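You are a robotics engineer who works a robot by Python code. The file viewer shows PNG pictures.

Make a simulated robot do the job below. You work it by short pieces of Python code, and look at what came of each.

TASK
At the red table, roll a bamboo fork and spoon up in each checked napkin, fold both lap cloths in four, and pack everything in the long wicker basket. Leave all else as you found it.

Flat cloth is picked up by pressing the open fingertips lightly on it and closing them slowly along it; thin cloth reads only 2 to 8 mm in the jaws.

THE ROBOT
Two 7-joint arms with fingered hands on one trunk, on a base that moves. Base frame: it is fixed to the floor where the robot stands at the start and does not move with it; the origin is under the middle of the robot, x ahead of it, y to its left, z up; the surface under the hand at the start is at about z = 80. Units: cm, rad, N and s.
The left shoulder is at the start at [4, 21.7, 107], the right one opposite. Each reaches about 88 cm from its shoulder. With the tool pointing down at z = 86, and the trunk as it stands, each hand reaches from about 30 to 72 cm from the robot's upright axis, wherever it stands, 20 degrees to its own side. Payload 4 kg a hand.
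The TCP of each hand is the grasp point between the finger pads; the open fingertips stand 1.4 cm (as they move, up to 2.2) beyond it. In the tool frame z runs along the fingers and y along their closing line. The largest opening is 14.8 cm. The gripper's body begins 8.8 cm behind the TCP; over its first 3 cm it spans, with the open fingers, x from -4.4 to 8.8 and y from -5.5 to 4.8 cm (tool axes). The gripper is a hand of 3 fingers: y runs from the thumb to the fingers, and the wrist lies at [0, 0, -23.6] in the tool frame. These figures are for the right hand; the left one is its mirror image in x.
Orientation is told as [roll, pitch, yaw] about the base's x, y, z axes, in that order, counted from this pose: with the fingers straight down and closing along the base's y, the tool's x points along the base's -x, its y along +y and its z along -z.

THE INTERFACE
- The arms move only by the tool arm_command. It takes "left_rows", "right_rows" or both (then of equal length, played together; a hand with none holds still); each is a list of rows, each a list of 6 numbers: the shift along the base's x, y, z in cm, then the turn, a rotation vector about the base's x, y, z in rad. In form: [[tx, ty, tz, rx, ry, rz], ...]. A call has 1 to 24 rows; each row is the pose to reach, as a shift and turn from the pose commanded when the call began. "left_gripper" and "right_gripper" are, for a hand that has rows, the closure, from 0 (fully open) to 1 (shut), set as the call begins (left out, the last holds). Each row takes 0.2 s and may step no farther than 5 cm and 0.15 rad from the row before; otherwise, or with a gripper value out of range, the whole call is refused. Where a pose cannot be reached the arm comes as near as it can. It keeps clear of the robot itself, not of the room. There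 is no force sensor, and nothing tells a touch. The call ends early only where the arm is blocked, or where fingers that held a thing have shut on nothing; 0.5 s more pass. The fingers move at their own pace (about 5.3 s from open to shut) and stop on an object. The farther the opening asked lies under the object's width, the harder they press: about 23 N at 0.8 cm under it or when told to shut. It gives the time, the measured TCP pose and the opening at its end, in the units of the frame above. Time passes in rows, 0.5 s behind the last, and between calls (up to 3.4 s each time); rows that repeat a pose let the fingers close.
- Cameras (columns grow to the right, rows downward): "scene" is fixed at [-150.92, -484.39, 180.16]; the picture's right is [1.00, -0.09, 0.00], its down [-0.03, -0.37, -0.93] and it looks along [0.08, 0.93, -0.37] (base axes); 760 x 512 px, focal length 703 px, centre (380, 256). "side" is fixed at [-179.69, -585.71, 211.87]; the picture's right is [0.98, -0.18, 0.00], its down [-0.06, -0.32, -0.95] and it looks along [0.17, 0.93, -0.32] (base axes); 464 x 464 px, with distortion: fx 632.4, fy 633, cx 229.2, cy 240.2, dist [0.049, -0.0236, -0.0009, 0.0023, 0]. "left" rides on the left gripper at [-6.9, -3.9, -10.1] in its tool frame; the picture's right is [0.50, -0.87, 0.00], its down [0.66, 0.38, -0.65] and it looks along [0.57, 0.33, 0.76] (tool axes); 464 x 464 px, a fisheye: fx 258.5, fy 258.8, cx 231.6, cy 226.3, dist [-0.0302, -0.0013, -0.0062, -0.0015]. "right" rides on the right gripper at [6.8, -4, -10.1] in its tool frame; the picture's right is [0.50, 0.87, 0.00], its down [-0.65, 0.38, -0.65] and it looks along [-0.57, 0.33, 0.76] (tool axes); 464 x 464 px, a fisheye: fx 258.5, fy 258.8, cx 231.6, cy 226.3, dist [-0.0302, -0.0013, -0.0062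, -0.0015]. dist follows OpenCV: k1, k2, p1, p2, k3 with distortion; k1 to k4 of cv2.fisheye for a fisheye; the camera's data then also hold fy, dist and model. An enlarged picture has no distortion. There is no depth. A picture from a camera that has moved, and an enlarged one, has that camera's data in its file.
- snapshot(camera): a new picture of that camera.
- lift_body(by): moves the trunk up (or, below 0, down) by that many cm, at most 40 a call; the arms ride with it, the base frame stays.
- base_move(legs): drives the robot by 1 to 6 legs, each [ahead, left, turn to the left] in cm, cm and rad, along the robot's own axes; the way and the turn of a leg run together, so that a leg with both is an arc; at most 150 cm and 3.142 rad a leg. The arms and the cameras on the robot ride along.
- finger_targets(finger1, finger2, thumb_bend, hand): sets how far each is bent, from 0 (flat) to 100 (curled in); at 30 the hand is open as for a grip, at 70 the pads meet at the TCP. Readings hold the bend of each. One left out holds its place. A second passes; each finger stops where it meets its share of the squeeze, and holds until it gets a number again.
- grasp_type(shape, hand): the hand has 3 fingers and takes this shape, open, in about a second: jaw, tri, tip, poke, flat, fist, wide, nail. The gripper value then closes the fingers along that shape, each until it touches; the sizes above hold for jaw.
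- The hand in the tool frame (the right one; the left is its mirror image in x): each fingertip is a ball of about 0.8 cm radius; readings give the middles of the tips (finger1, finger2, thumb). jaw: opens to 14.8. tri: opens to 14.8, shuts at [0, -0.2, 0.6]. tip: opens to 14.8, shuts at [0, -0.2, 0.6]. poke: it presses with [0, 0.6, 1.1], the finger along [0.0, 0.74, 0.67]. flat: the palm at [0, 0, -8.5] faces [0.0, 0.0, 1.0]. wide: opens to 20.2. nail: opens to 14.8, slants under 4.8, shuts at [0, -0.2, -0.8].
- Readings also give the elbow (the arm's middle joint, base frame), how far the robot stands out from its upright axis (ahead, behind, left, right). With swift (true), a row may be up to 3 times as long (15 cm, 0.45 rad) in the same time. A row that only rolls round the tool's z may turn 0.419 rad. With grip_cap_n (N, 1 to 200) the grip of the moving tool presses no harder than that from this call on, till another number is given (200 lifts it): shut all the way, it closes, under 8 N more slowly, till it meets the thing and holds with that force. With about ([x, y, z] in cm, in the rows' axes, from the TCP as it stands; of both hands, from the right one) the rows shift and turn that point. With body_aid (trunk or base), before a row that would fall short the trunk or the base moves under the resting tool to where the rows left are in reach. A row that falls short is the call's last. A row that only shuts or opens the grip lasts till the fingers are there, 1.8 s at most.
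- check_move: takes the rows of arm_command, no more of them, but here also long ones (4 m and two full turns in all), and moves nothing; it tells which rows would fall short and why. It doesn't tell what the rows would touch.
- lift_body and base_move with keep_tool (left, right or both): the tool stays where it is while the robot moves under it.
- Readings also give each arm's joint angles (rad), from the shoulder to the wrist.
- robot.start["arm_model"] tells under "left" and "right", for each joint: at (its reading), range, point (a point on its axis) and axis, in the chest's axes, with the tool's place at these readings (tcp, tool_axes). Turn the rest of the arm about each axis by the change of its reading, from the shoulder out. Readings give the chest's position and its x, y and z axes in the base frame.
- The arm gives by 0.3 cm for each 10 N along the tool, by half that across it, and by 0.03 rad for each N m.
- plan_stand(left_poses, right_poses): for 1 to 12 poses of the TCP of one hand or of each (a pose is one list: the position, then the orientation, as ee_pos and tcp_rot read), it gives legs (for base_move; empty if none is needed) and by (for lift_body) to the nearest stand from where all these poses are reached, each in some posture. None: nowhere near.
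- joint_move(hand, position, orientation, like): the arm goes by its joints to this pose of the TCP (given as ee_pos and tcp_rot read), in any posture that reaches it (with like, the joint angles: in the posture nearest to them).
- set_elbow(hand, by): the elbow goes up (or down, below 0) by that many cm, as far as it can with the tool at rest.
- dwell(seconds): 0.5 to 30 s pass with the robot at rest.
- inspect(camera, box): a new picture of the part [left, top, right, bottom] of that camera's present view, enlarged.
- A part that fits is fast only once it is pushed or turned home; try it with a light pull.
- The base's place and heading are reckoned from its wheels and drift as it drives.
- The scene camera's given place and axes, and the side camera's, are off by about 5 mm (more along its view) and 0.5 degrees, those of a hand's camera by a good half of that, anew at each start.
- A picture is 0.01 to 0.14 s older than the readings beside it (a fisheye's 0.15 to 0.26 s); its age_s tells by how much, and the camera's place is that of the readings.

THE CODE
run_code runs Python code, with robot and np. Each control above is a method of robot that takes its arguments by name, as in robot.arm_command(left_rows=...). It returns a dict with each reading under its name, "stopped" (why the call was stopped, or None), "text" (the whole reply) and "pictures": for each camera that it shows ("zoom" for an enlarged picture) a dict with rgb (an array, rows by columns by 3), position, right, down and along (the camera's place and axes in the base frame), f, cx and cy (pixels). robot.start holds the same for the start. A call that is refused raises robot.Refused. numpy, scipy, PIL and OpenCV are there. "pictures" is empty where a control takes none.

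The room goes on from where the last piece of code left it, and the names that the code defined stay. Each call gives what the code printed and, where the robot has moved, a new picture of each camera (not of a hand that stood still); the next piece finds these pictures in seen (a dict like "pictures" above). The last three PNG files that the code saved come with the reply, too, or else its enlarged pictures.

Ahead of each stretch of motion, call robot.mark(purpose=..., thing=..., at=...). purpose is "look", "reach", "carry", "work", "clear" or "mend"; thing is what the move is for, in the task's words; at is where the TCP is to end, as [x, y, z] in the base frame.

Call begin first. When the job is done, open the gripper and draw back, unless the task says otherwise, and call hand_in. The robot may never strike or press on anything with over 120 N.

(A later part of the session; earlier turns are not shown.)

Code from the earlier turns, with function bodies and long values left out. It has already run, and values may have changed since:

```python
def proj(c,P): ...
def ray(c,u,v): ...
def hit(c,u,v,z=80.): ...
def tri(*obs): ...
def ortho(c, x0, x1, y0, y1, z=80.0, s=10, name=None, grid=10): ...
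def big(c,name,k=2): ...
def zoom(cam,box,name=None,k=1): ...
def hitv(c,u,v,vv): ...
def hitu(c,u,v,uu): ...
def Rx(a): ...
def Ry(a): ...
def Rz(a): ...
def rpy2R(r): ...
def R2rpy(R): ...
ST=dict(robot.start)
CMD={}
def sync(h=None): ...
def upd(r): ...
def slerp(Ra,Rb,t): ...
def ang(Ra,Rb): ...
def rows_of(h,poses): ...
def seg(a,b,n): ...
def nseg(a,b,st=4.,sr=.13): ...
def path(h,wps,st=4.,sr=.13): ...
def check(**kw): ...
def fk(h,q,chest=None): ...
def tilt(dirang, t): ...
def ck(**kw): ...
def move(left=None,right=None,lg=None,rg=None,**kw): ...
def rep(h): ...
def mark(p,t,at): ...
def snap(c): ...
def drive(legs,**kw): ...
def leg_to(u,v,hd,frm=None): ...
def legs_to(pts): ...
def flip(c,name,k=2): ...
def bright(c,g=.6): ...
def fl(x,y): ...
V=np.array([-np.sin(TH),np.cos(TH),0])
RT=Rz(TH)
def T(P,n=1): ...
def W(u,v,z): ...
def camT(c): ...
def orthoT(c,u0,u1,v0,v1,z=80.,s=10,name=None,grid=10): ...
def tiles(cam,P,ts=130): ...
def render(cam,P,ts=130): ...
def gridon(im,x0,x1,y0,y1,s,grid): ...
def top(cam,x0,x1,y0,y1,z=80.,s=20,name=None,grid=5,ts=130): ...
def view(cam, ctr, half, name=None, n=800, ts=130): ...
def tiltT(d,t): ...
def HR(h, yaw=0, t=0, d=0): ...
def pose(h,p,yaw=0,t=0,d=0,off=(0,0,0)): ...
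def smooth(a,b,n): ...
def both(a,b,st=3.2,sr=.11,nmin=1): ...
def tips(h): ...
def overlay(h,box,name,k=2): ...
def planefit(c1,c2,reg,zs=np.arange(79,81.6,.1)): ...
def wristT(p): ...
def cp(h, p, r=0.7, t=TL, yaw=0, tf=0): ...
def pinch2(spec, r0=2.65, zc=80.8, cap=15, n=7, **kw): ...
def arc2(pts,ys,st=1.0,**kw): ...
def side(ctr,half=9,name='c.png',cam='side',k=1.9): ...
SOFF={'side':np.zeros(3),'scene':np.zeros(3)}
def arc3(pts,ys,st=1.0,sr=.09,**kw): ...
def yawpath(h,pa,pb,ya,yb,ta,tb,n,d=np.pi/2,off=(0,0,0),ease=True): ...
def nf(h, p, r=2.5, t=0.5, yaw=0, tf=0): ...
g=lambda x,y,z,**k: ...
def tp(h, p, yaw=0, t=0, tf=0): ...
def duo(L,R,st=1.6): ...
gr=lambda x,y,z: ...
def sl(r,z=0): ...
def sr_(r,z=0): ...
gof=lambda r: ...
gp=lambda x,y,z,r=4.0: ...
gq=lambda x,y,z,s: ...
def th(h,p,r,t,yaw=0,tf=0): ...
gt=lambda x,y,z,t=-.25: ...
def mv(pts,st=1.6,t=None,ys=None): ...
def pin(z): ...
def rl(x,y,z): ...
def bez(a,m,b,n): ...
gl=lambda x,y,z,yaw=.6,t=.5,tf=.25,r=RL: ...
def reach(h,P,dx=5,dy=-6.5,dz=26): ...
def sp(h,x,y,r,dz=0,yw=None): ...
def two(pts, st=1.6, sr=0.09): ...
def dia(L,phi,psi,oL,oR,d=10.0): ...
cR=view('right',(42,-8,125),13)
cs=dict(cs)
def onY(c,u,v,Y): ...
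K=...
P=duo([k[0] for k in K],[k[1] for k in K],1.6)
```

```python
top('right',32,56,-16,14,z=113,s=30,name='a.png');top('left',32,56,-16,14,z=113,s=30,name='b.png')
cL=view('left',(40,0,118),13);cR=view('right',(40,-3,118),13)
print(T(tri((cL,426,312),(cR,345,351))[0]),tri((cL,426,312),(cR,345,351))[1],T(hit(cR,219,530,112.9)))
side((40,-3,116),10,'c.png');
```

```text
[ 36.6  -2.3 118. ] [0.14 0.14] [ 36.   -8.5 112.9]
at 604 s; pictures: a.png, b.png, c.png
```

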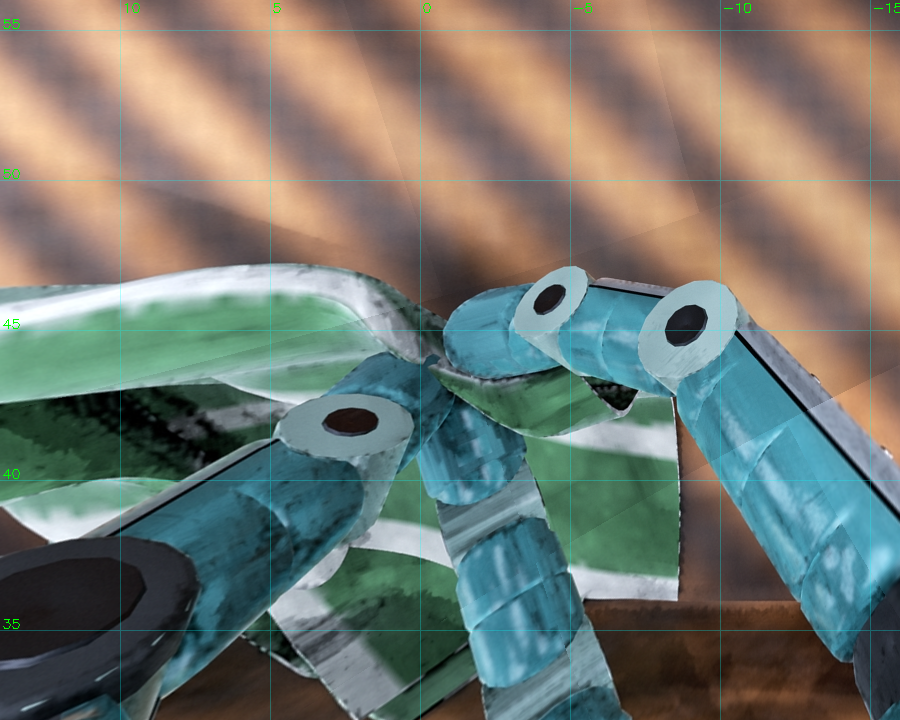

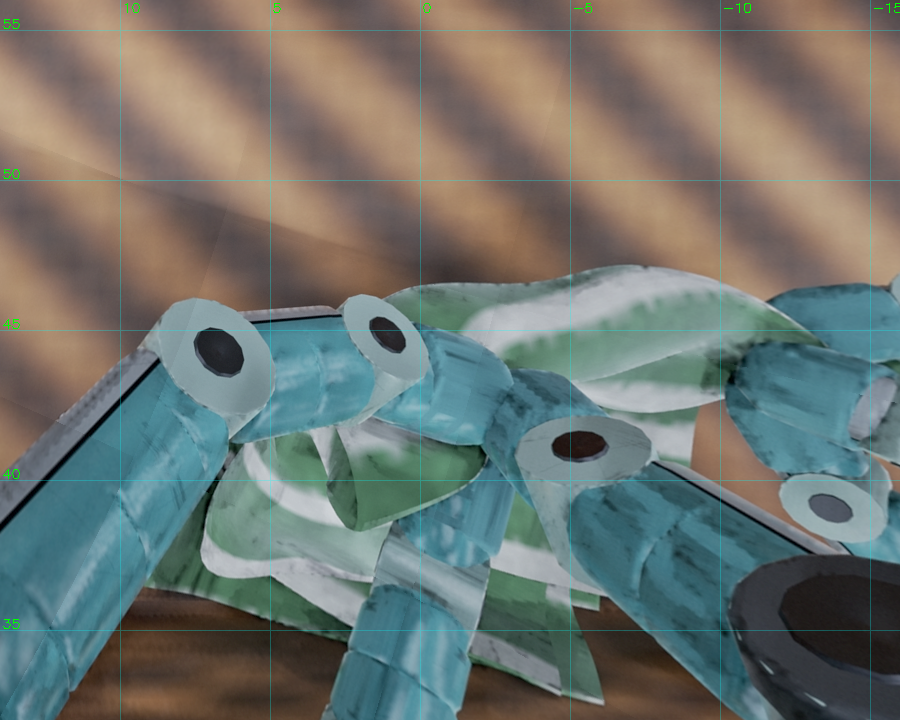

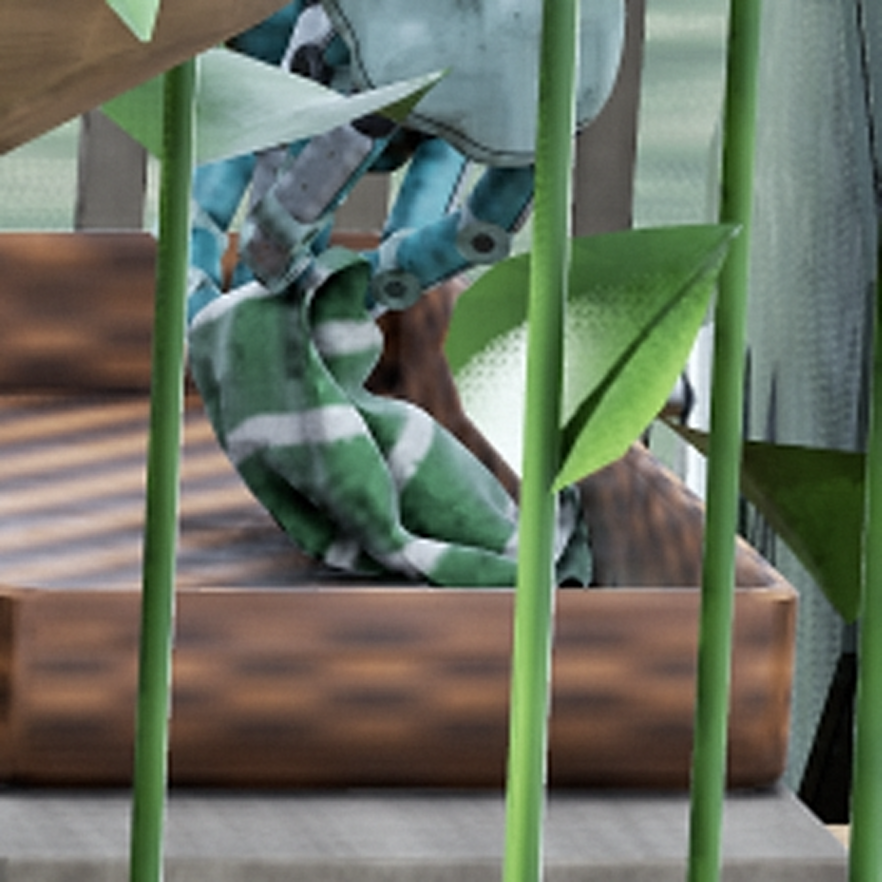

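```python
K=[dia((44,2.8,126),.68,.03,(.62,.42,.08),(.9,-.38,.06)),dia((42.5,1,129.8),1.05,0,(.5,.42,.1),(1.0,-.33,.04))]
P=duo([k[0] for k in K],[k[1] for k in K],1.3)
print(len(P['left']),ck(**P))
mark('mend','green lap cloth',K[-1][0][0])
move(**P)
for h in('left','right'):
    t_=tips(h);print(t_,np.linalg.norm(t_[0]-t_[1]))
side((36,-3,120),12,'a.png',cam='scene');view('left',(40,1,116),12,'b.png');view('right',(40,0,116),12,'c.png');
```

```text
8 ['every row is in reach']
left tcp [ 42.5   0.8 130.5] err [-0.01  0.12 -0.05] 0.004 w 0.0 elbow [ 11.1  21.4 143.6] q [1.873, 0.363, -1.571, 0.866, -1.709, 1.632, -1.115]
right tcp [ 41.9  -4.4 121.9] err [0.03 0.14 0.07] 0.002 w 0.0 elbow [ 12.  -37.9 127.8] q [1.384, 0.23, -1.063, 1.045, -1.766, 1.173, -0.983]
[[ 4.3160e+01  8.7000e-01  1.3028e+02]
 [ 4.1750e+01  5.3000e-01  1.2956e+02]
 [ 4.2850e+01 -6.0000e-02  1.3028e+02]] 1.6192899678562789
[[ 43.26  -4.37 121.18]
 [ 41.62  -3.93 121.29]
 [ 42.18  -3.52 122.19]] 1.7015581094984684
at 607 s; pictures: scene, right, left, side, a.png, b.png, c.png
```

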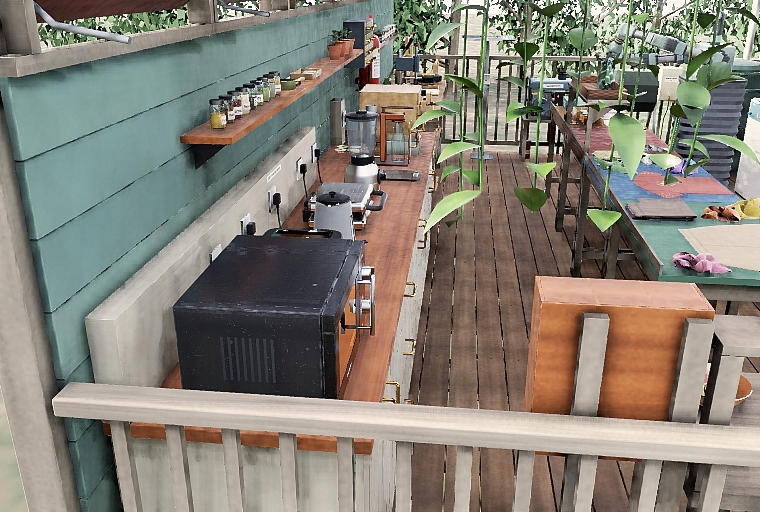

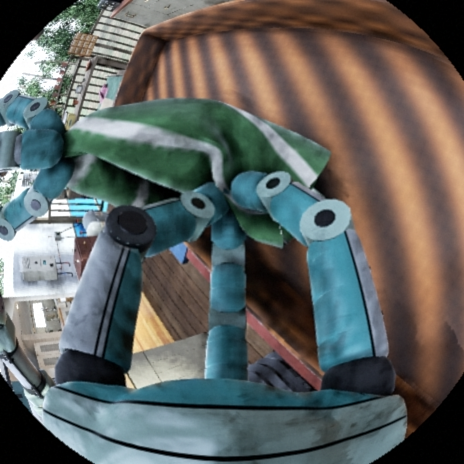

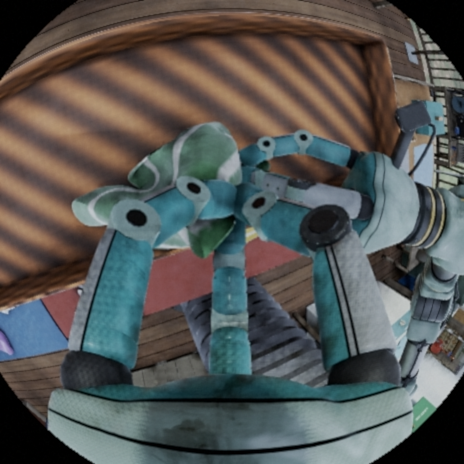

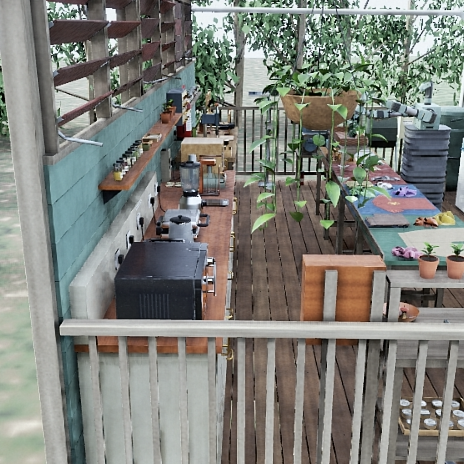

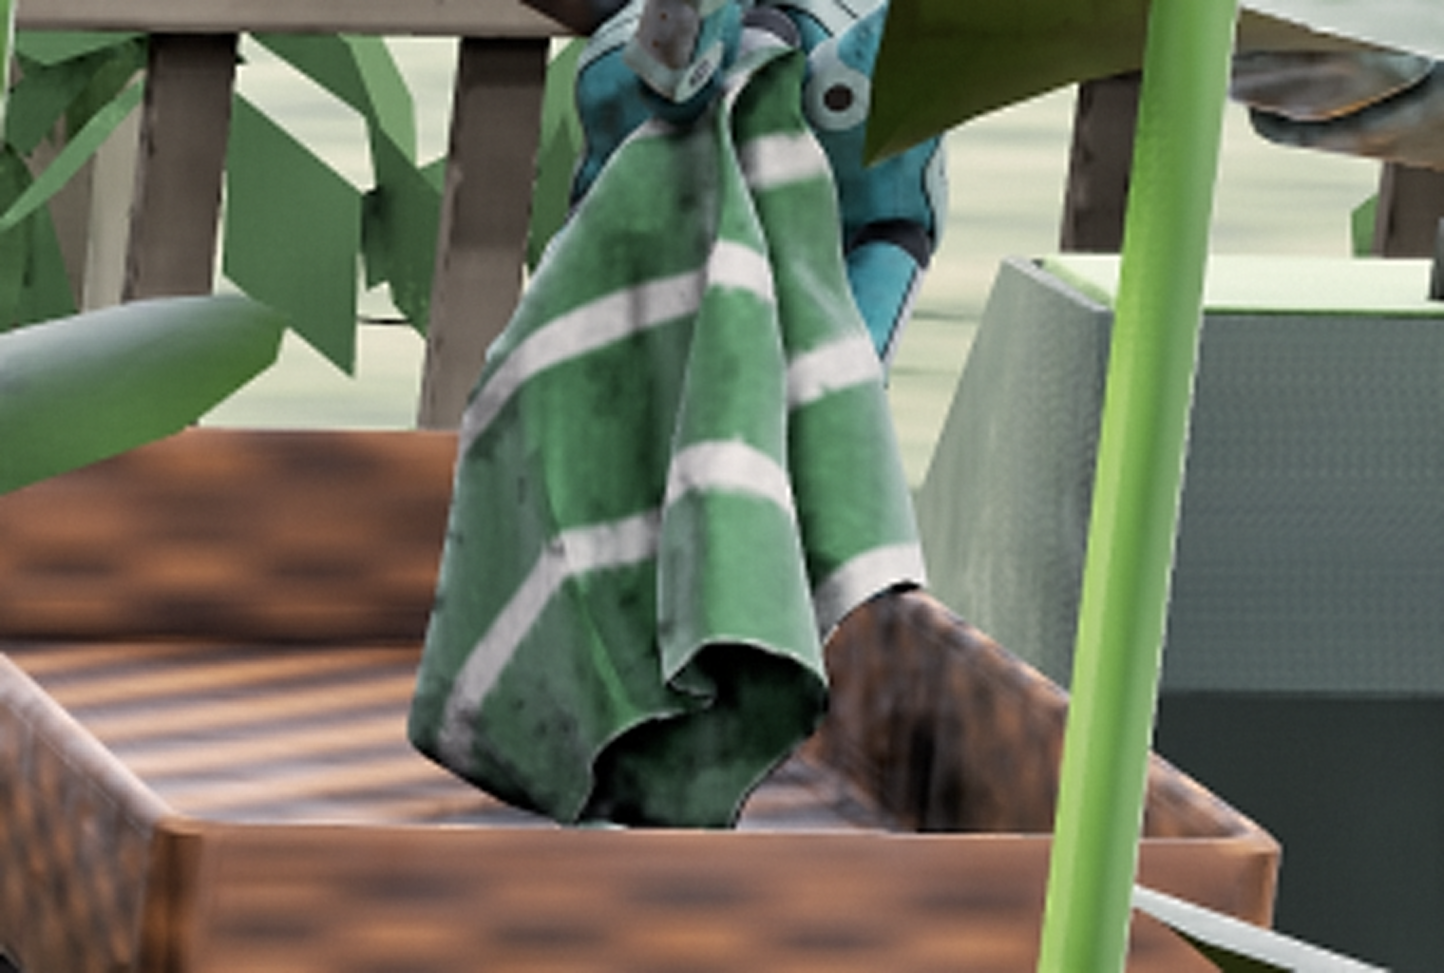

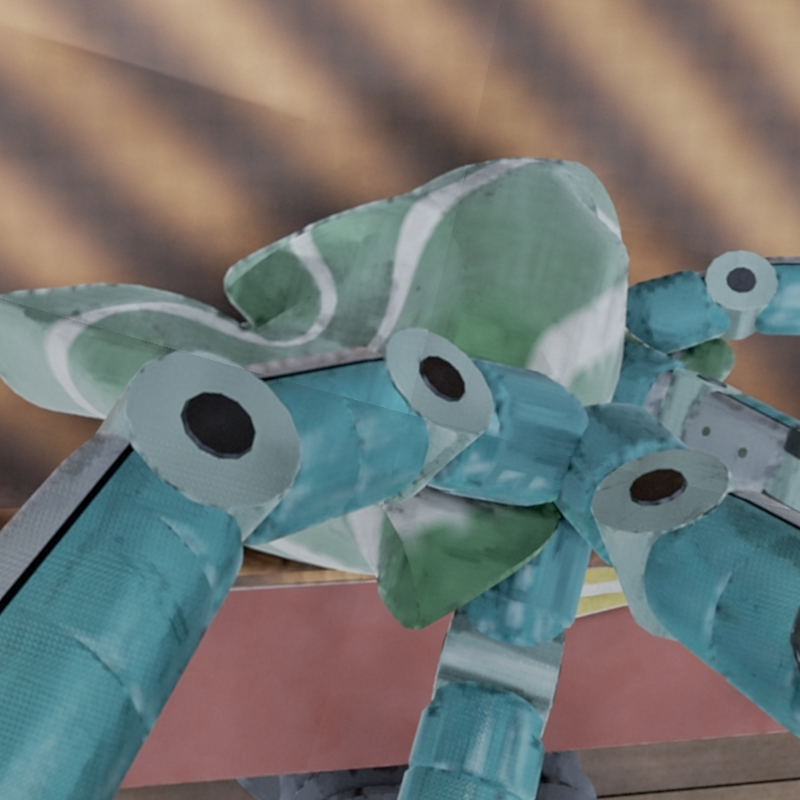

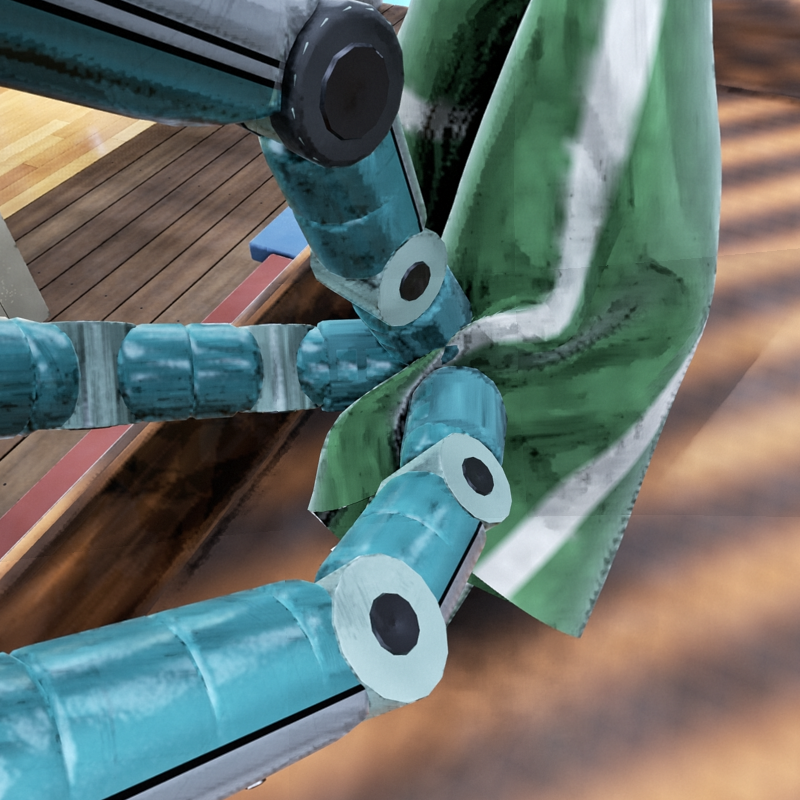

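```python
def jw(h,p,t,yaw=0,tf=0):
    # jaw grip closing along X, thumb toward the robot; p = middle of the tips
    R=cp(h,(0,0,0),0,t=t,yaw=yaw,tf=tf)[1]@Rz(-np.pi/2 if h=='right' else np.pi/2)
    return (W(*p)-R@np.array([0,0,.6]),R)
a=jw('right',(42,-2,126),1.3,-.3);print(np.round(RT.T@a[1],2))
print([l for l in ST['text'].split('\n') if 'allow' in l])
print(ck(right=[jw('right',(42,-8,128),1.3,-.3),a,jw('right',(28,-6,123),.76,-.3),jw('right',(42,-6,121),.76,-.4),jw('right',(51.5,-6.5,115.2),.76,-.5,.2)]))
print(robot.start['arm_model']['right'] if 0 else [j['range'] for j in robot.start['arm_model']['right']['joints']] if 'joints' in robot.start['arm_model']['right'] else list(robot.start['arm_model']['right']))
```

```text
[[ 0.08  0.96  0.28]
 [ 0.26 -0.3   0.92]
 [ 0.96 -0.   -0.27]]
["left joints allow a turn about the tool's z of: [1.745, -4.189]", "right joints allow a turn about the tool's z of: [4.363, -1.92]"]
['right hand would fall short: row 5 (row 5: the arm is stretched; short by 0.9 cm and 0.017 rad; no clear posture reaches the last pose from here; it does with the base 10.0 cm ahead and 0.0 to the left; it does with the tool turned by [-0.14, 0.471, -0.175] rad about the base axes; with body_aid the robot looks for a place from which the rows are in reach)']
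['at', 'range', 'point', 'axis', 'slides', 'tcp', 'tool_axes']
at 607 s; pictures: scene, side
```

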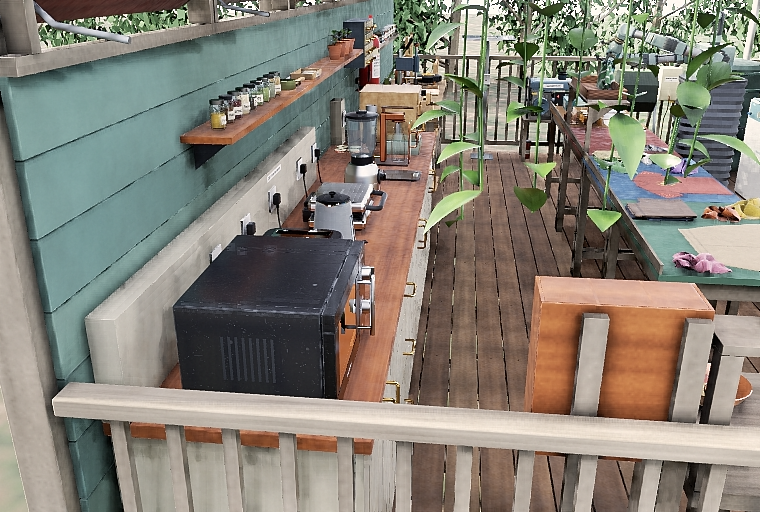

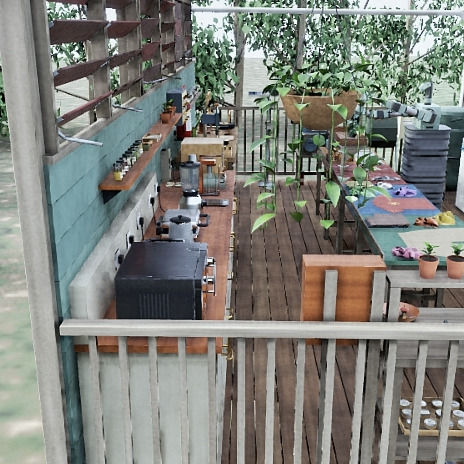

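```python
mark('mend','green lap cloth',W(42,-9,128))
K=[dia((42.3,2,136.5),1.0,0,(.55,.4,.14),(1.05,-.3,.04))]
P=duo([k[0] for k in K],[k[1] for k in K],1.7)
move(**P)
a=CMD['right'];R_=[a]*3+seg(a,(a[0]+W(0,-2.5,.8)-W(0,0,0),a[1]),3)
b=jw('right',(41.5,-10.5,128.5),1.25,-.28)
R_+=smooth(R_[-1],b,14)
print(ck(right=R_))
move(right=R_,rg=gof(3.2))
t_=tips('left');print(t_,np.linalg.norm(t_[0]-t_[1]),tips('right'))
side((37,0,125),13,'a.png',cam='scene');view('left',(42,0,122),12,'b.png');view('right',(42,0,126),13,'c.png');
```

```text
left tcp [ 42.2   1.8 137.3] err [0.   0.06 0.02] 0.005 w 0.0 elbow [ 10.1  20.5 146.8] q [1.977, 0.337, -1.571, 0.733, -1.681, 1.733, -1.26]
right tcp [ 41.6  -3.7 128.8] err [0.05 0.04 0.01] 0.004 w 0.0 elbow [ 12.4 -37.1 131.1] q [1.482, 0.208, -1.016, 1.0, -1.737, 1.255, -1.014]
['every row is in reach']
right tcp [ 41.3 -11.2 128.7] err [ 0.07  0.09 -0.03] 0.003 w 4.83 elbow [ 10.5 -43.  126.9] q [1.347, 0.37, -0.897, 1.072, -1.518, 1.227, -2.768]
[[ 42.89   1.9  137.09]
 [ 41.51   1.59 136.31]
 [ 42.55   0.99 137.1 ]] 1.6152089648092003 [[ 43.17 -10.25 131.14]
 [ 42.71 -11.88 125.81]
 [ 38.38  -9.77 128.49]]
at 615 s; pictures: scene, right, left, side, a.png, b.png, c.png
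```

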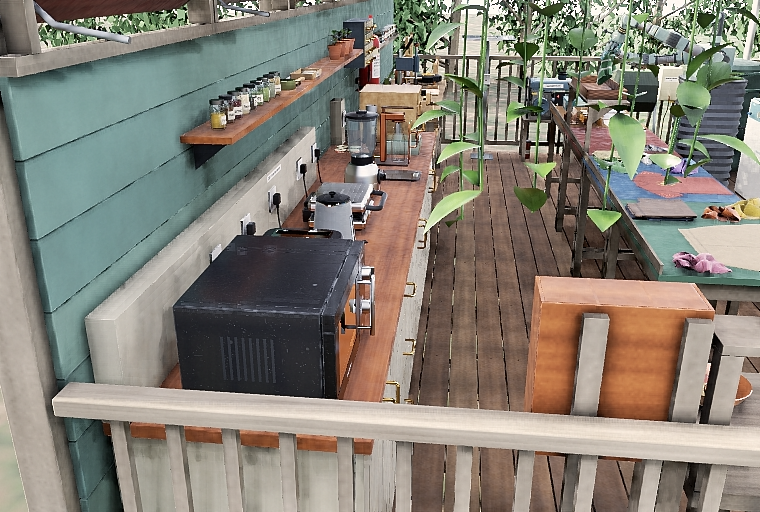

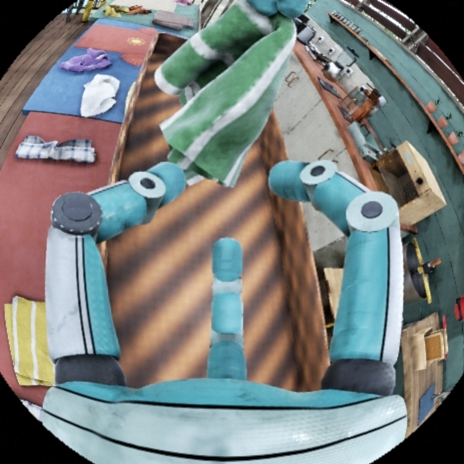

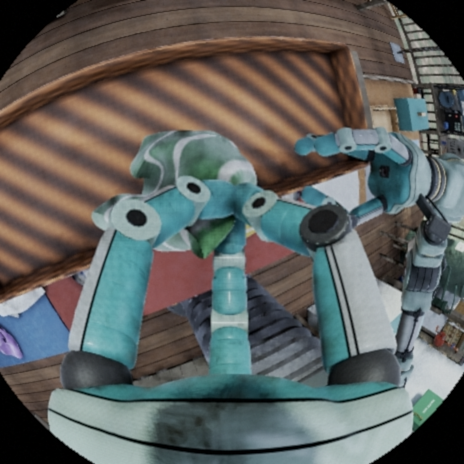

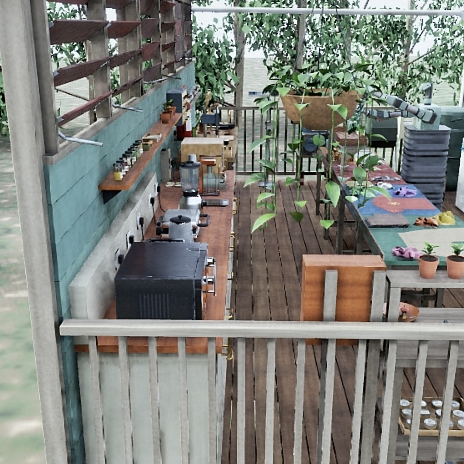

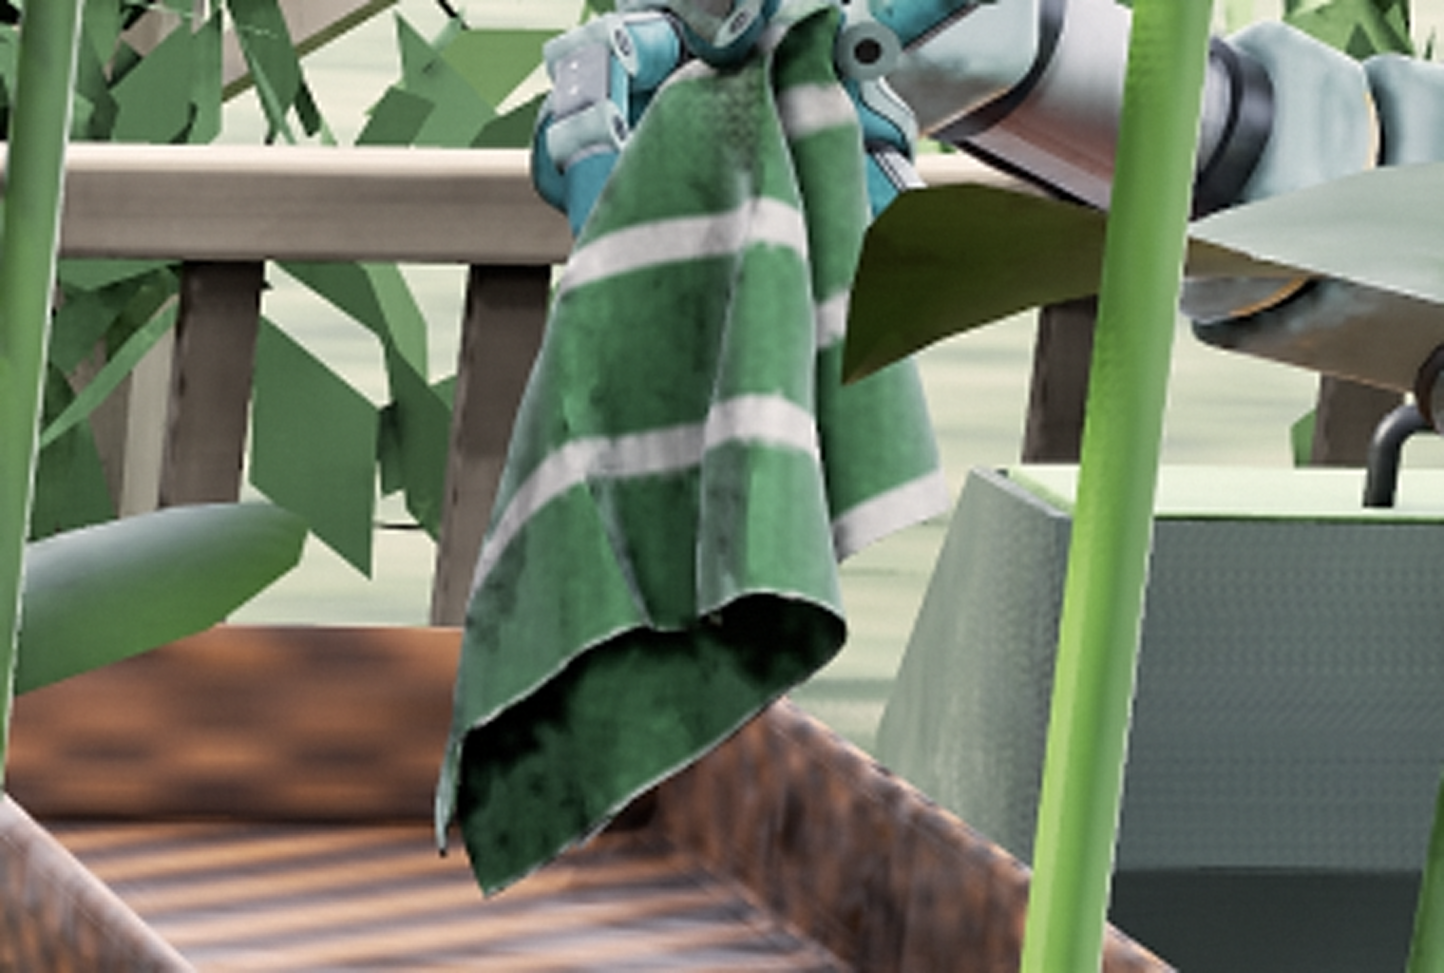

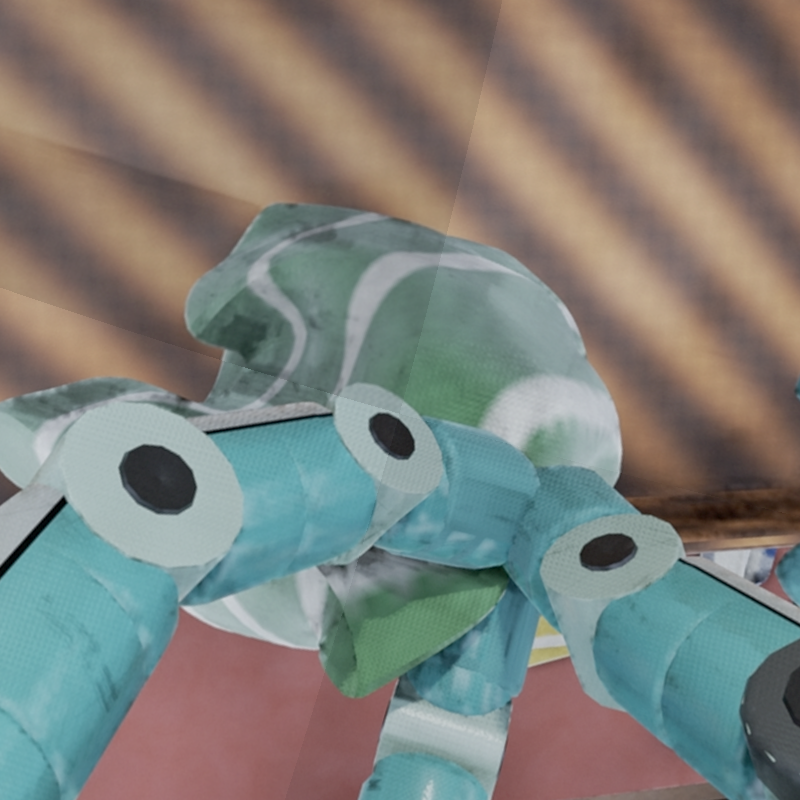

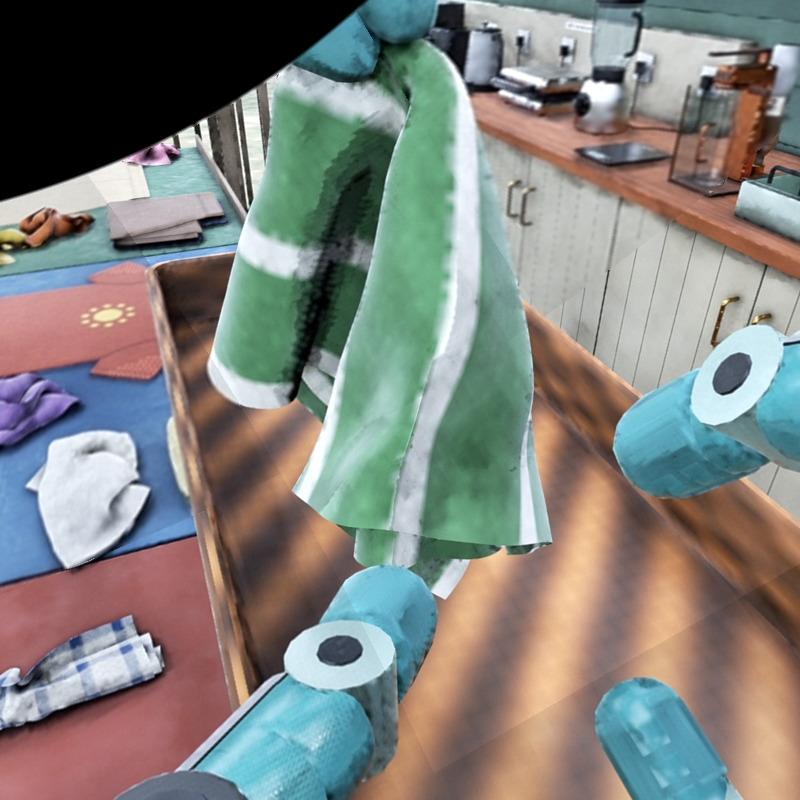

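```python
cR=view('right',(42,0,126),13);cL=view('left',(42,0,122),12)
Lp=W(42.2,1.75,136.7)
def ond(c,uv,dist):
    d=ray(c,*uv);p=np.array(c['position']);q=p-Lp;b=q@d;disc=b*b-(q@q-dist**2)
    if disc<0: return None
    return [T(p+d*(-b+s*np.sqrt(disc))).tolist() for s in(-1,1)]
print(T(cR['position']),T(cL['position']))
for uv,dd in[((395,530),13.3),((395,530),14),((395,530),14.7),((293,490),14.5),((525,545),14.7),((551,542),16.5),((405,565),15),((440,597),20)]:
    print(uv,dd,ond(cR,uv,dd))
for uv in[(620,480),(585,350),(520,270),(270,205)]:
    print(uv,[T(hit(cL,*uv,z)).tolist() for z in(128,125,122,118)])
view('right',(40,-2,124),6,'a.png');side((41,0,125),13,'b.png');
```

```text
[ 35.4 -17.1 138.3] [ 46.3   5.6 148.9]
(395, 530) 13.3 [[38.5, -8.9, 129.6], [40.0, -4.9, 125.4]]
(395, 530) 14 [[37.9, -10.4, 131.2], [40.5, -3.3, 123.8]]
(395, 530) 14.7 [[37.5, -11.5, 132.4], [41.0, -2.2, 122.6]]
(293, 490) 14.5 [[36.4, -11.0, 133.0], [38.3, 0.7, 122.8]]
(525, 545) 14.7 [[39.2, -11.8, 131.7], [43.7, -5.5, 124.0]]
(551, 542) 16.5 [[37.8, -14.0, 134.4], [46.0, -3.7, 121.6]]
(405, 565) 15 [[37.5, -11.7, 131.9], [40.6, -4.0, 123.0]]
(440, 597) 20 [[35.4, -17.0, 138.2], [43.3, -1.0, 116.9]]
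(620, 480) [[40.8, -4.3, 128.0], [40.0, -5.8, 125.0], [39.2, -7.2, 122.0], [38.1, -9.1, 118.0]]
(585, 350) [[44.0, -3.3, 128.0], [43.7, -4.6, 125.0], [43.4, -5.9, 122.0], [42.9, -7.6, 118.0]]
(520, 270) [[46.0, -1.6, 128.0], [45.9, -2.7, 125.0], [45.8, -3.7, 122.0], [45.8, -5.1, 118.0]]
(270, 205) [[47.4, 4.2, 128.0], [47.5, 4.0, 125.0], [47.7, 3.7, 122.0], [47.9, 3.5, 118.0]]
at 615 s; pictures: a.png, b.png
```

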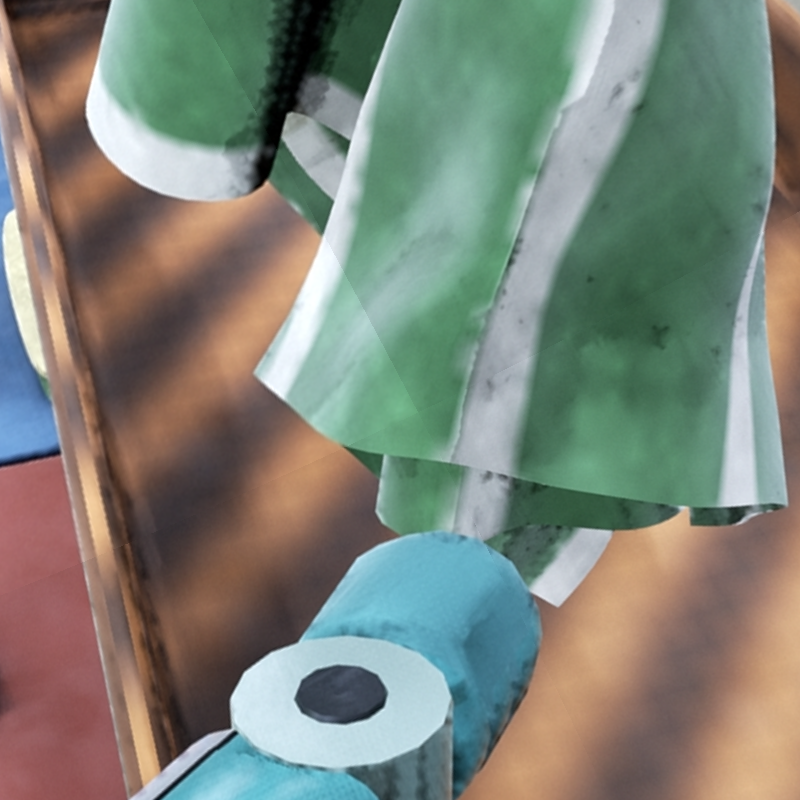

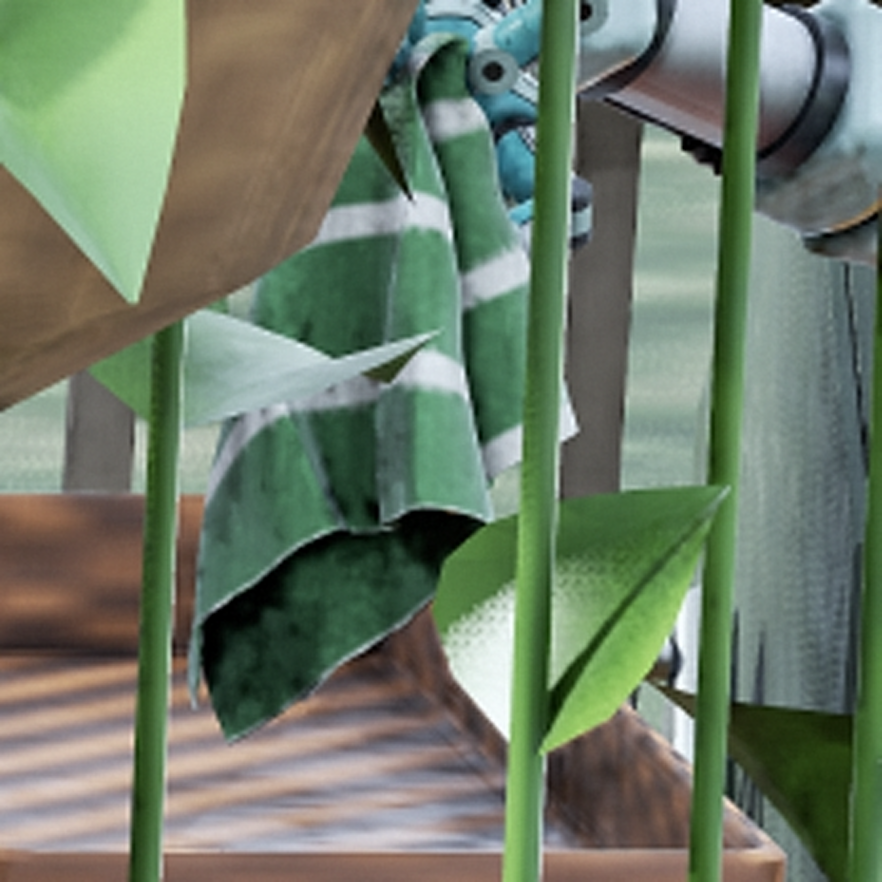

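```python
for uv,dd in[((432,350),9),((432,350),9.7),((440,320),8.7),((450,280),7.5),((340,350),10),((530,350),10)]:
    print(uv,dd,ond(cR,uv,dd))
def jg(h,p,r,t,yaw=0,tf=0):
    # p = middle of the gap between thumb and fingers
    R=jw(h,(0,0,0),t,yaw,tf)[1];return (W(*p)-R@np.array([0,-r/4,.6]),R)
a=jg('right',(41,-2,128.5),5,1.3,-.38)
print(RT.T@a[1][:,2],ck(right=[a]))
```

```text
(432, 350) 9 [[40.9, -4.7, 130.6], [42.8, -0.6, 128.0]]
(432, 350) 9.7 [[40.3, -6.2, 131.5], [43.5, 0.8, 127.1]]
(440, 320) 8.7 [[40.9, -5.2, 131.6], [43.7, 0.8, 128.2]]
(450, 280) 7.5 [[41.7, -4.0, 131.9], [44.1, 0.9, 129.5]]
(340, 350) 10 [[38.4, -6.1, 131.9], [40.8, 2.4, 126.8]]
(530, 350) 10 [[42.3, -6.7, 131.4], [45.7, -1.6, 127.9]]
[ 0.35740345  0.89482241 -0.26749883] ['every row is in reach']
at 615 s; pictures: scene, side
```

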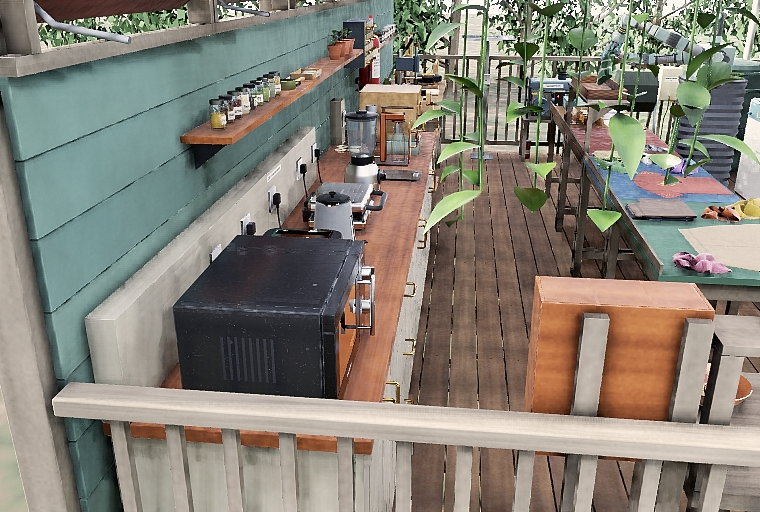

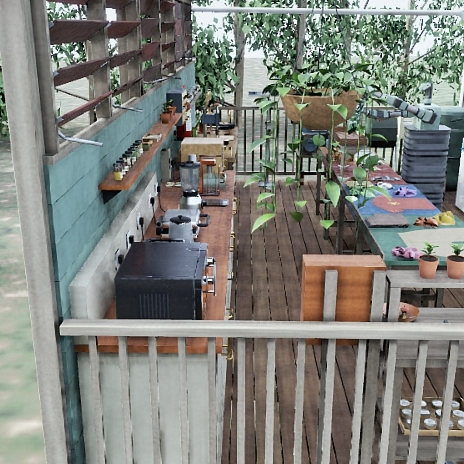

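```python
mark('mend','green lap cloth',W(42.3,-1.1,128.3))
pre=jg('right',(39.7,-7.8,130.2),5,1.3,-.38);tg=jg('right',(42.3,-1.1,128.3),5,1.3,-.38)
R_=seg(CMD['right'],pre,6)+smooth(pre,tg,6)
print(ck(right=R_))
move(right=R_,rg=gof(5))
print(tips('right'))
view('right',(42,-1,127),9,'a.png');view('left',(42,-1,127),8,'b.png');side((37,0,125),13,'c.png',cam='scene');
```

```text
['every row is in reach']
right tcp [ 43.2  -2.1 128.4] err [ 0.08  0.02 -0.05] 0.004 w 8.37 elbow [ 11.9 -37.2 126. ] q [1.333, 0.206, -0.92, 1.061, -1.625, 0.974, -2.538]
[[ 46.12  -1.47 132.34]
 [ 45.27  -3.62 124.11]
 [ 38.74   0.18 128.24]]
at 619 s; pictures: scene, right, side, a.png, b.png, c.png
```

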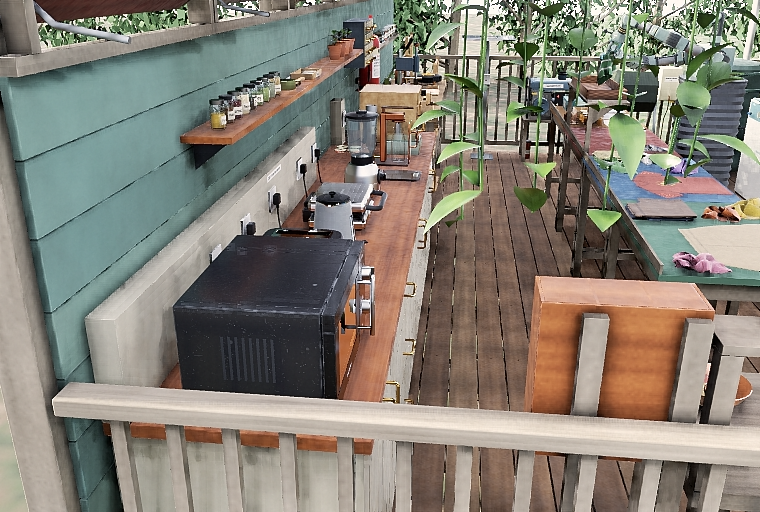

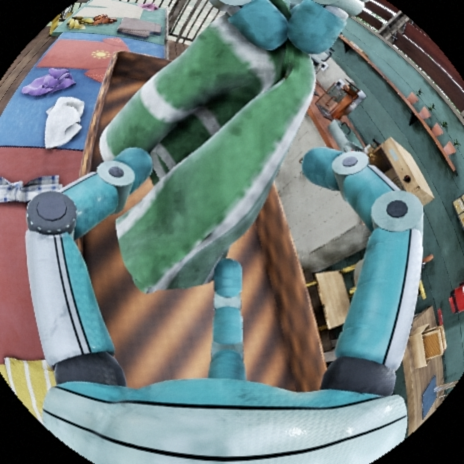

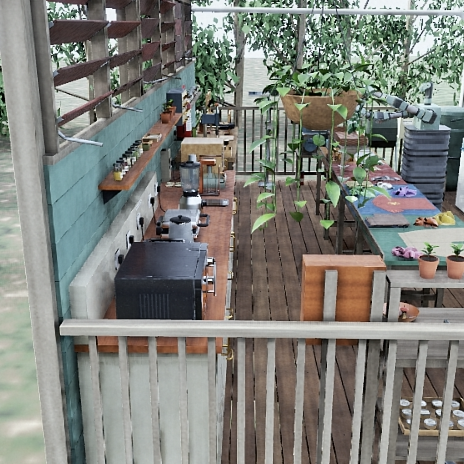

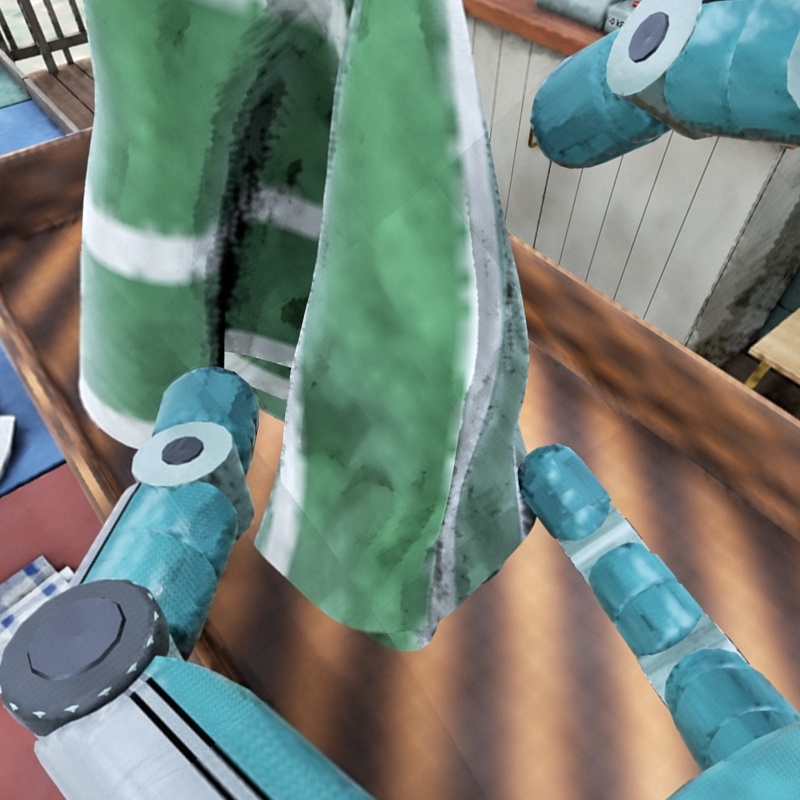

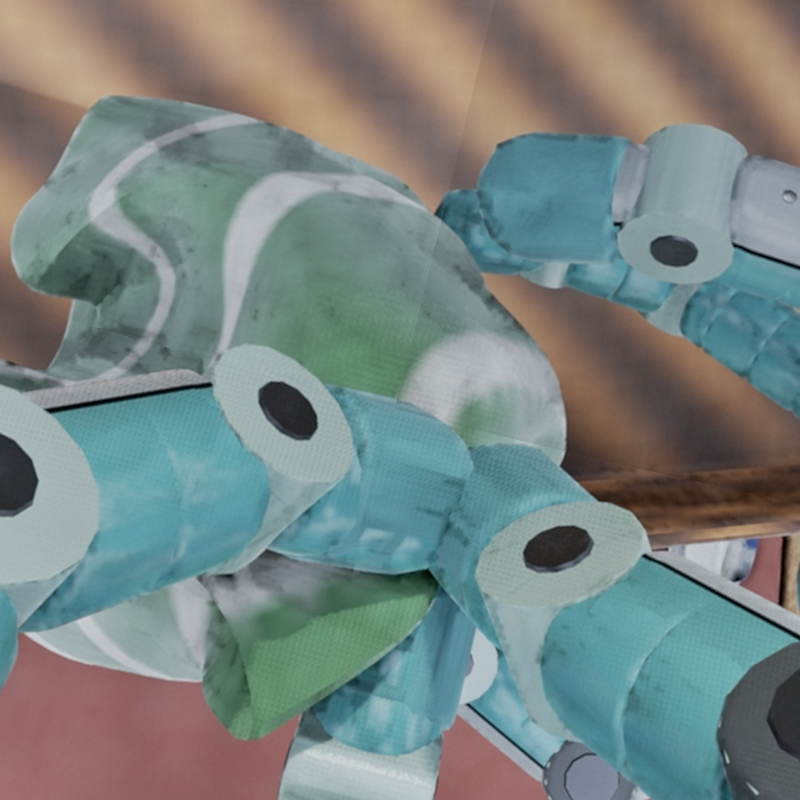

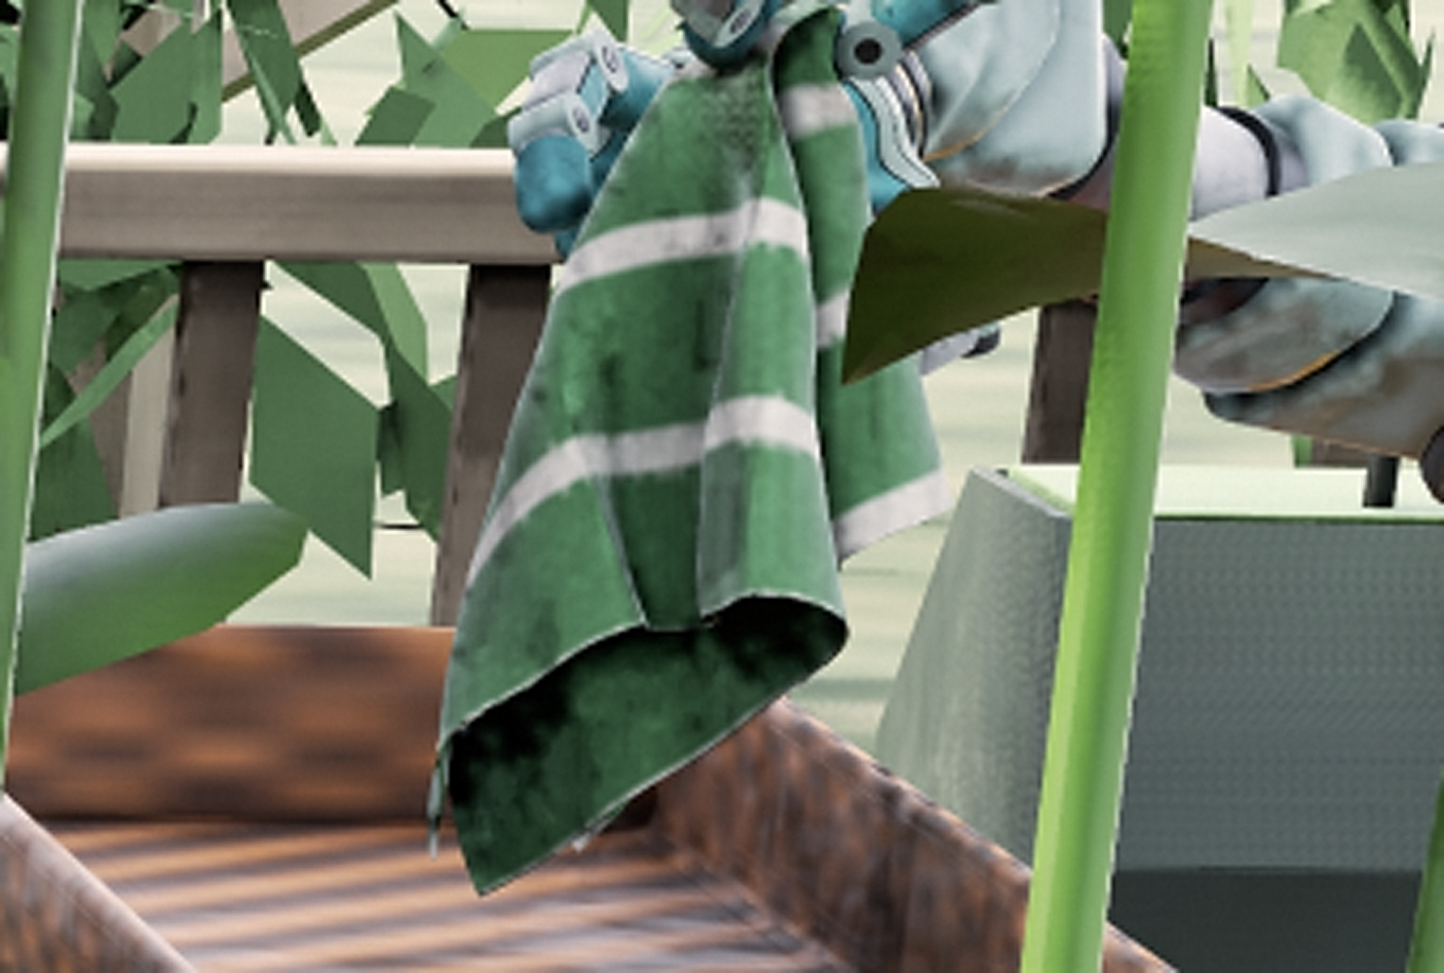

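```python
n=15
R_=[jg('right',(42.3+.1*s,-1.1+.4*s,128.3-.8*s),5-4.2*s,1.3,-.38) for s in np.arange(1,n+1)/n];R_+=[R_[-1]]*2
move(right=R_,rg=1,grip_cap_n=15)
print(tips('right'),ST['right_fingertips'],ST['right_width'])
view('right',(42,-1,127),8,'a.png');view('left',(42,-1,127),8,'b.png');side((37,0,125),13,'c.png',cam='scene');
```

```text
right tcp [ 42.3  -1.4 127.6] err [ 0.09  0.05 -0.01] 0.005 w 0.0 elbow [ 11.6 -37.5 125.2] q [1.311, 0.213, -0.932, 1.117, -1.649, 0.941, -2.484]
[[ 43.2   -0.67 128.15]
 [ 43.01  -1.08 126.81]
 [ 41.58  -0.33 127.48]] [[0.74, 0.59, 0.82], [-0.67, 0.55, 0.74], [0.03, -1.05, 0.73]] 0.0
at 626 s; pictures: scene, right, side, a.png, b.png, c.png
```

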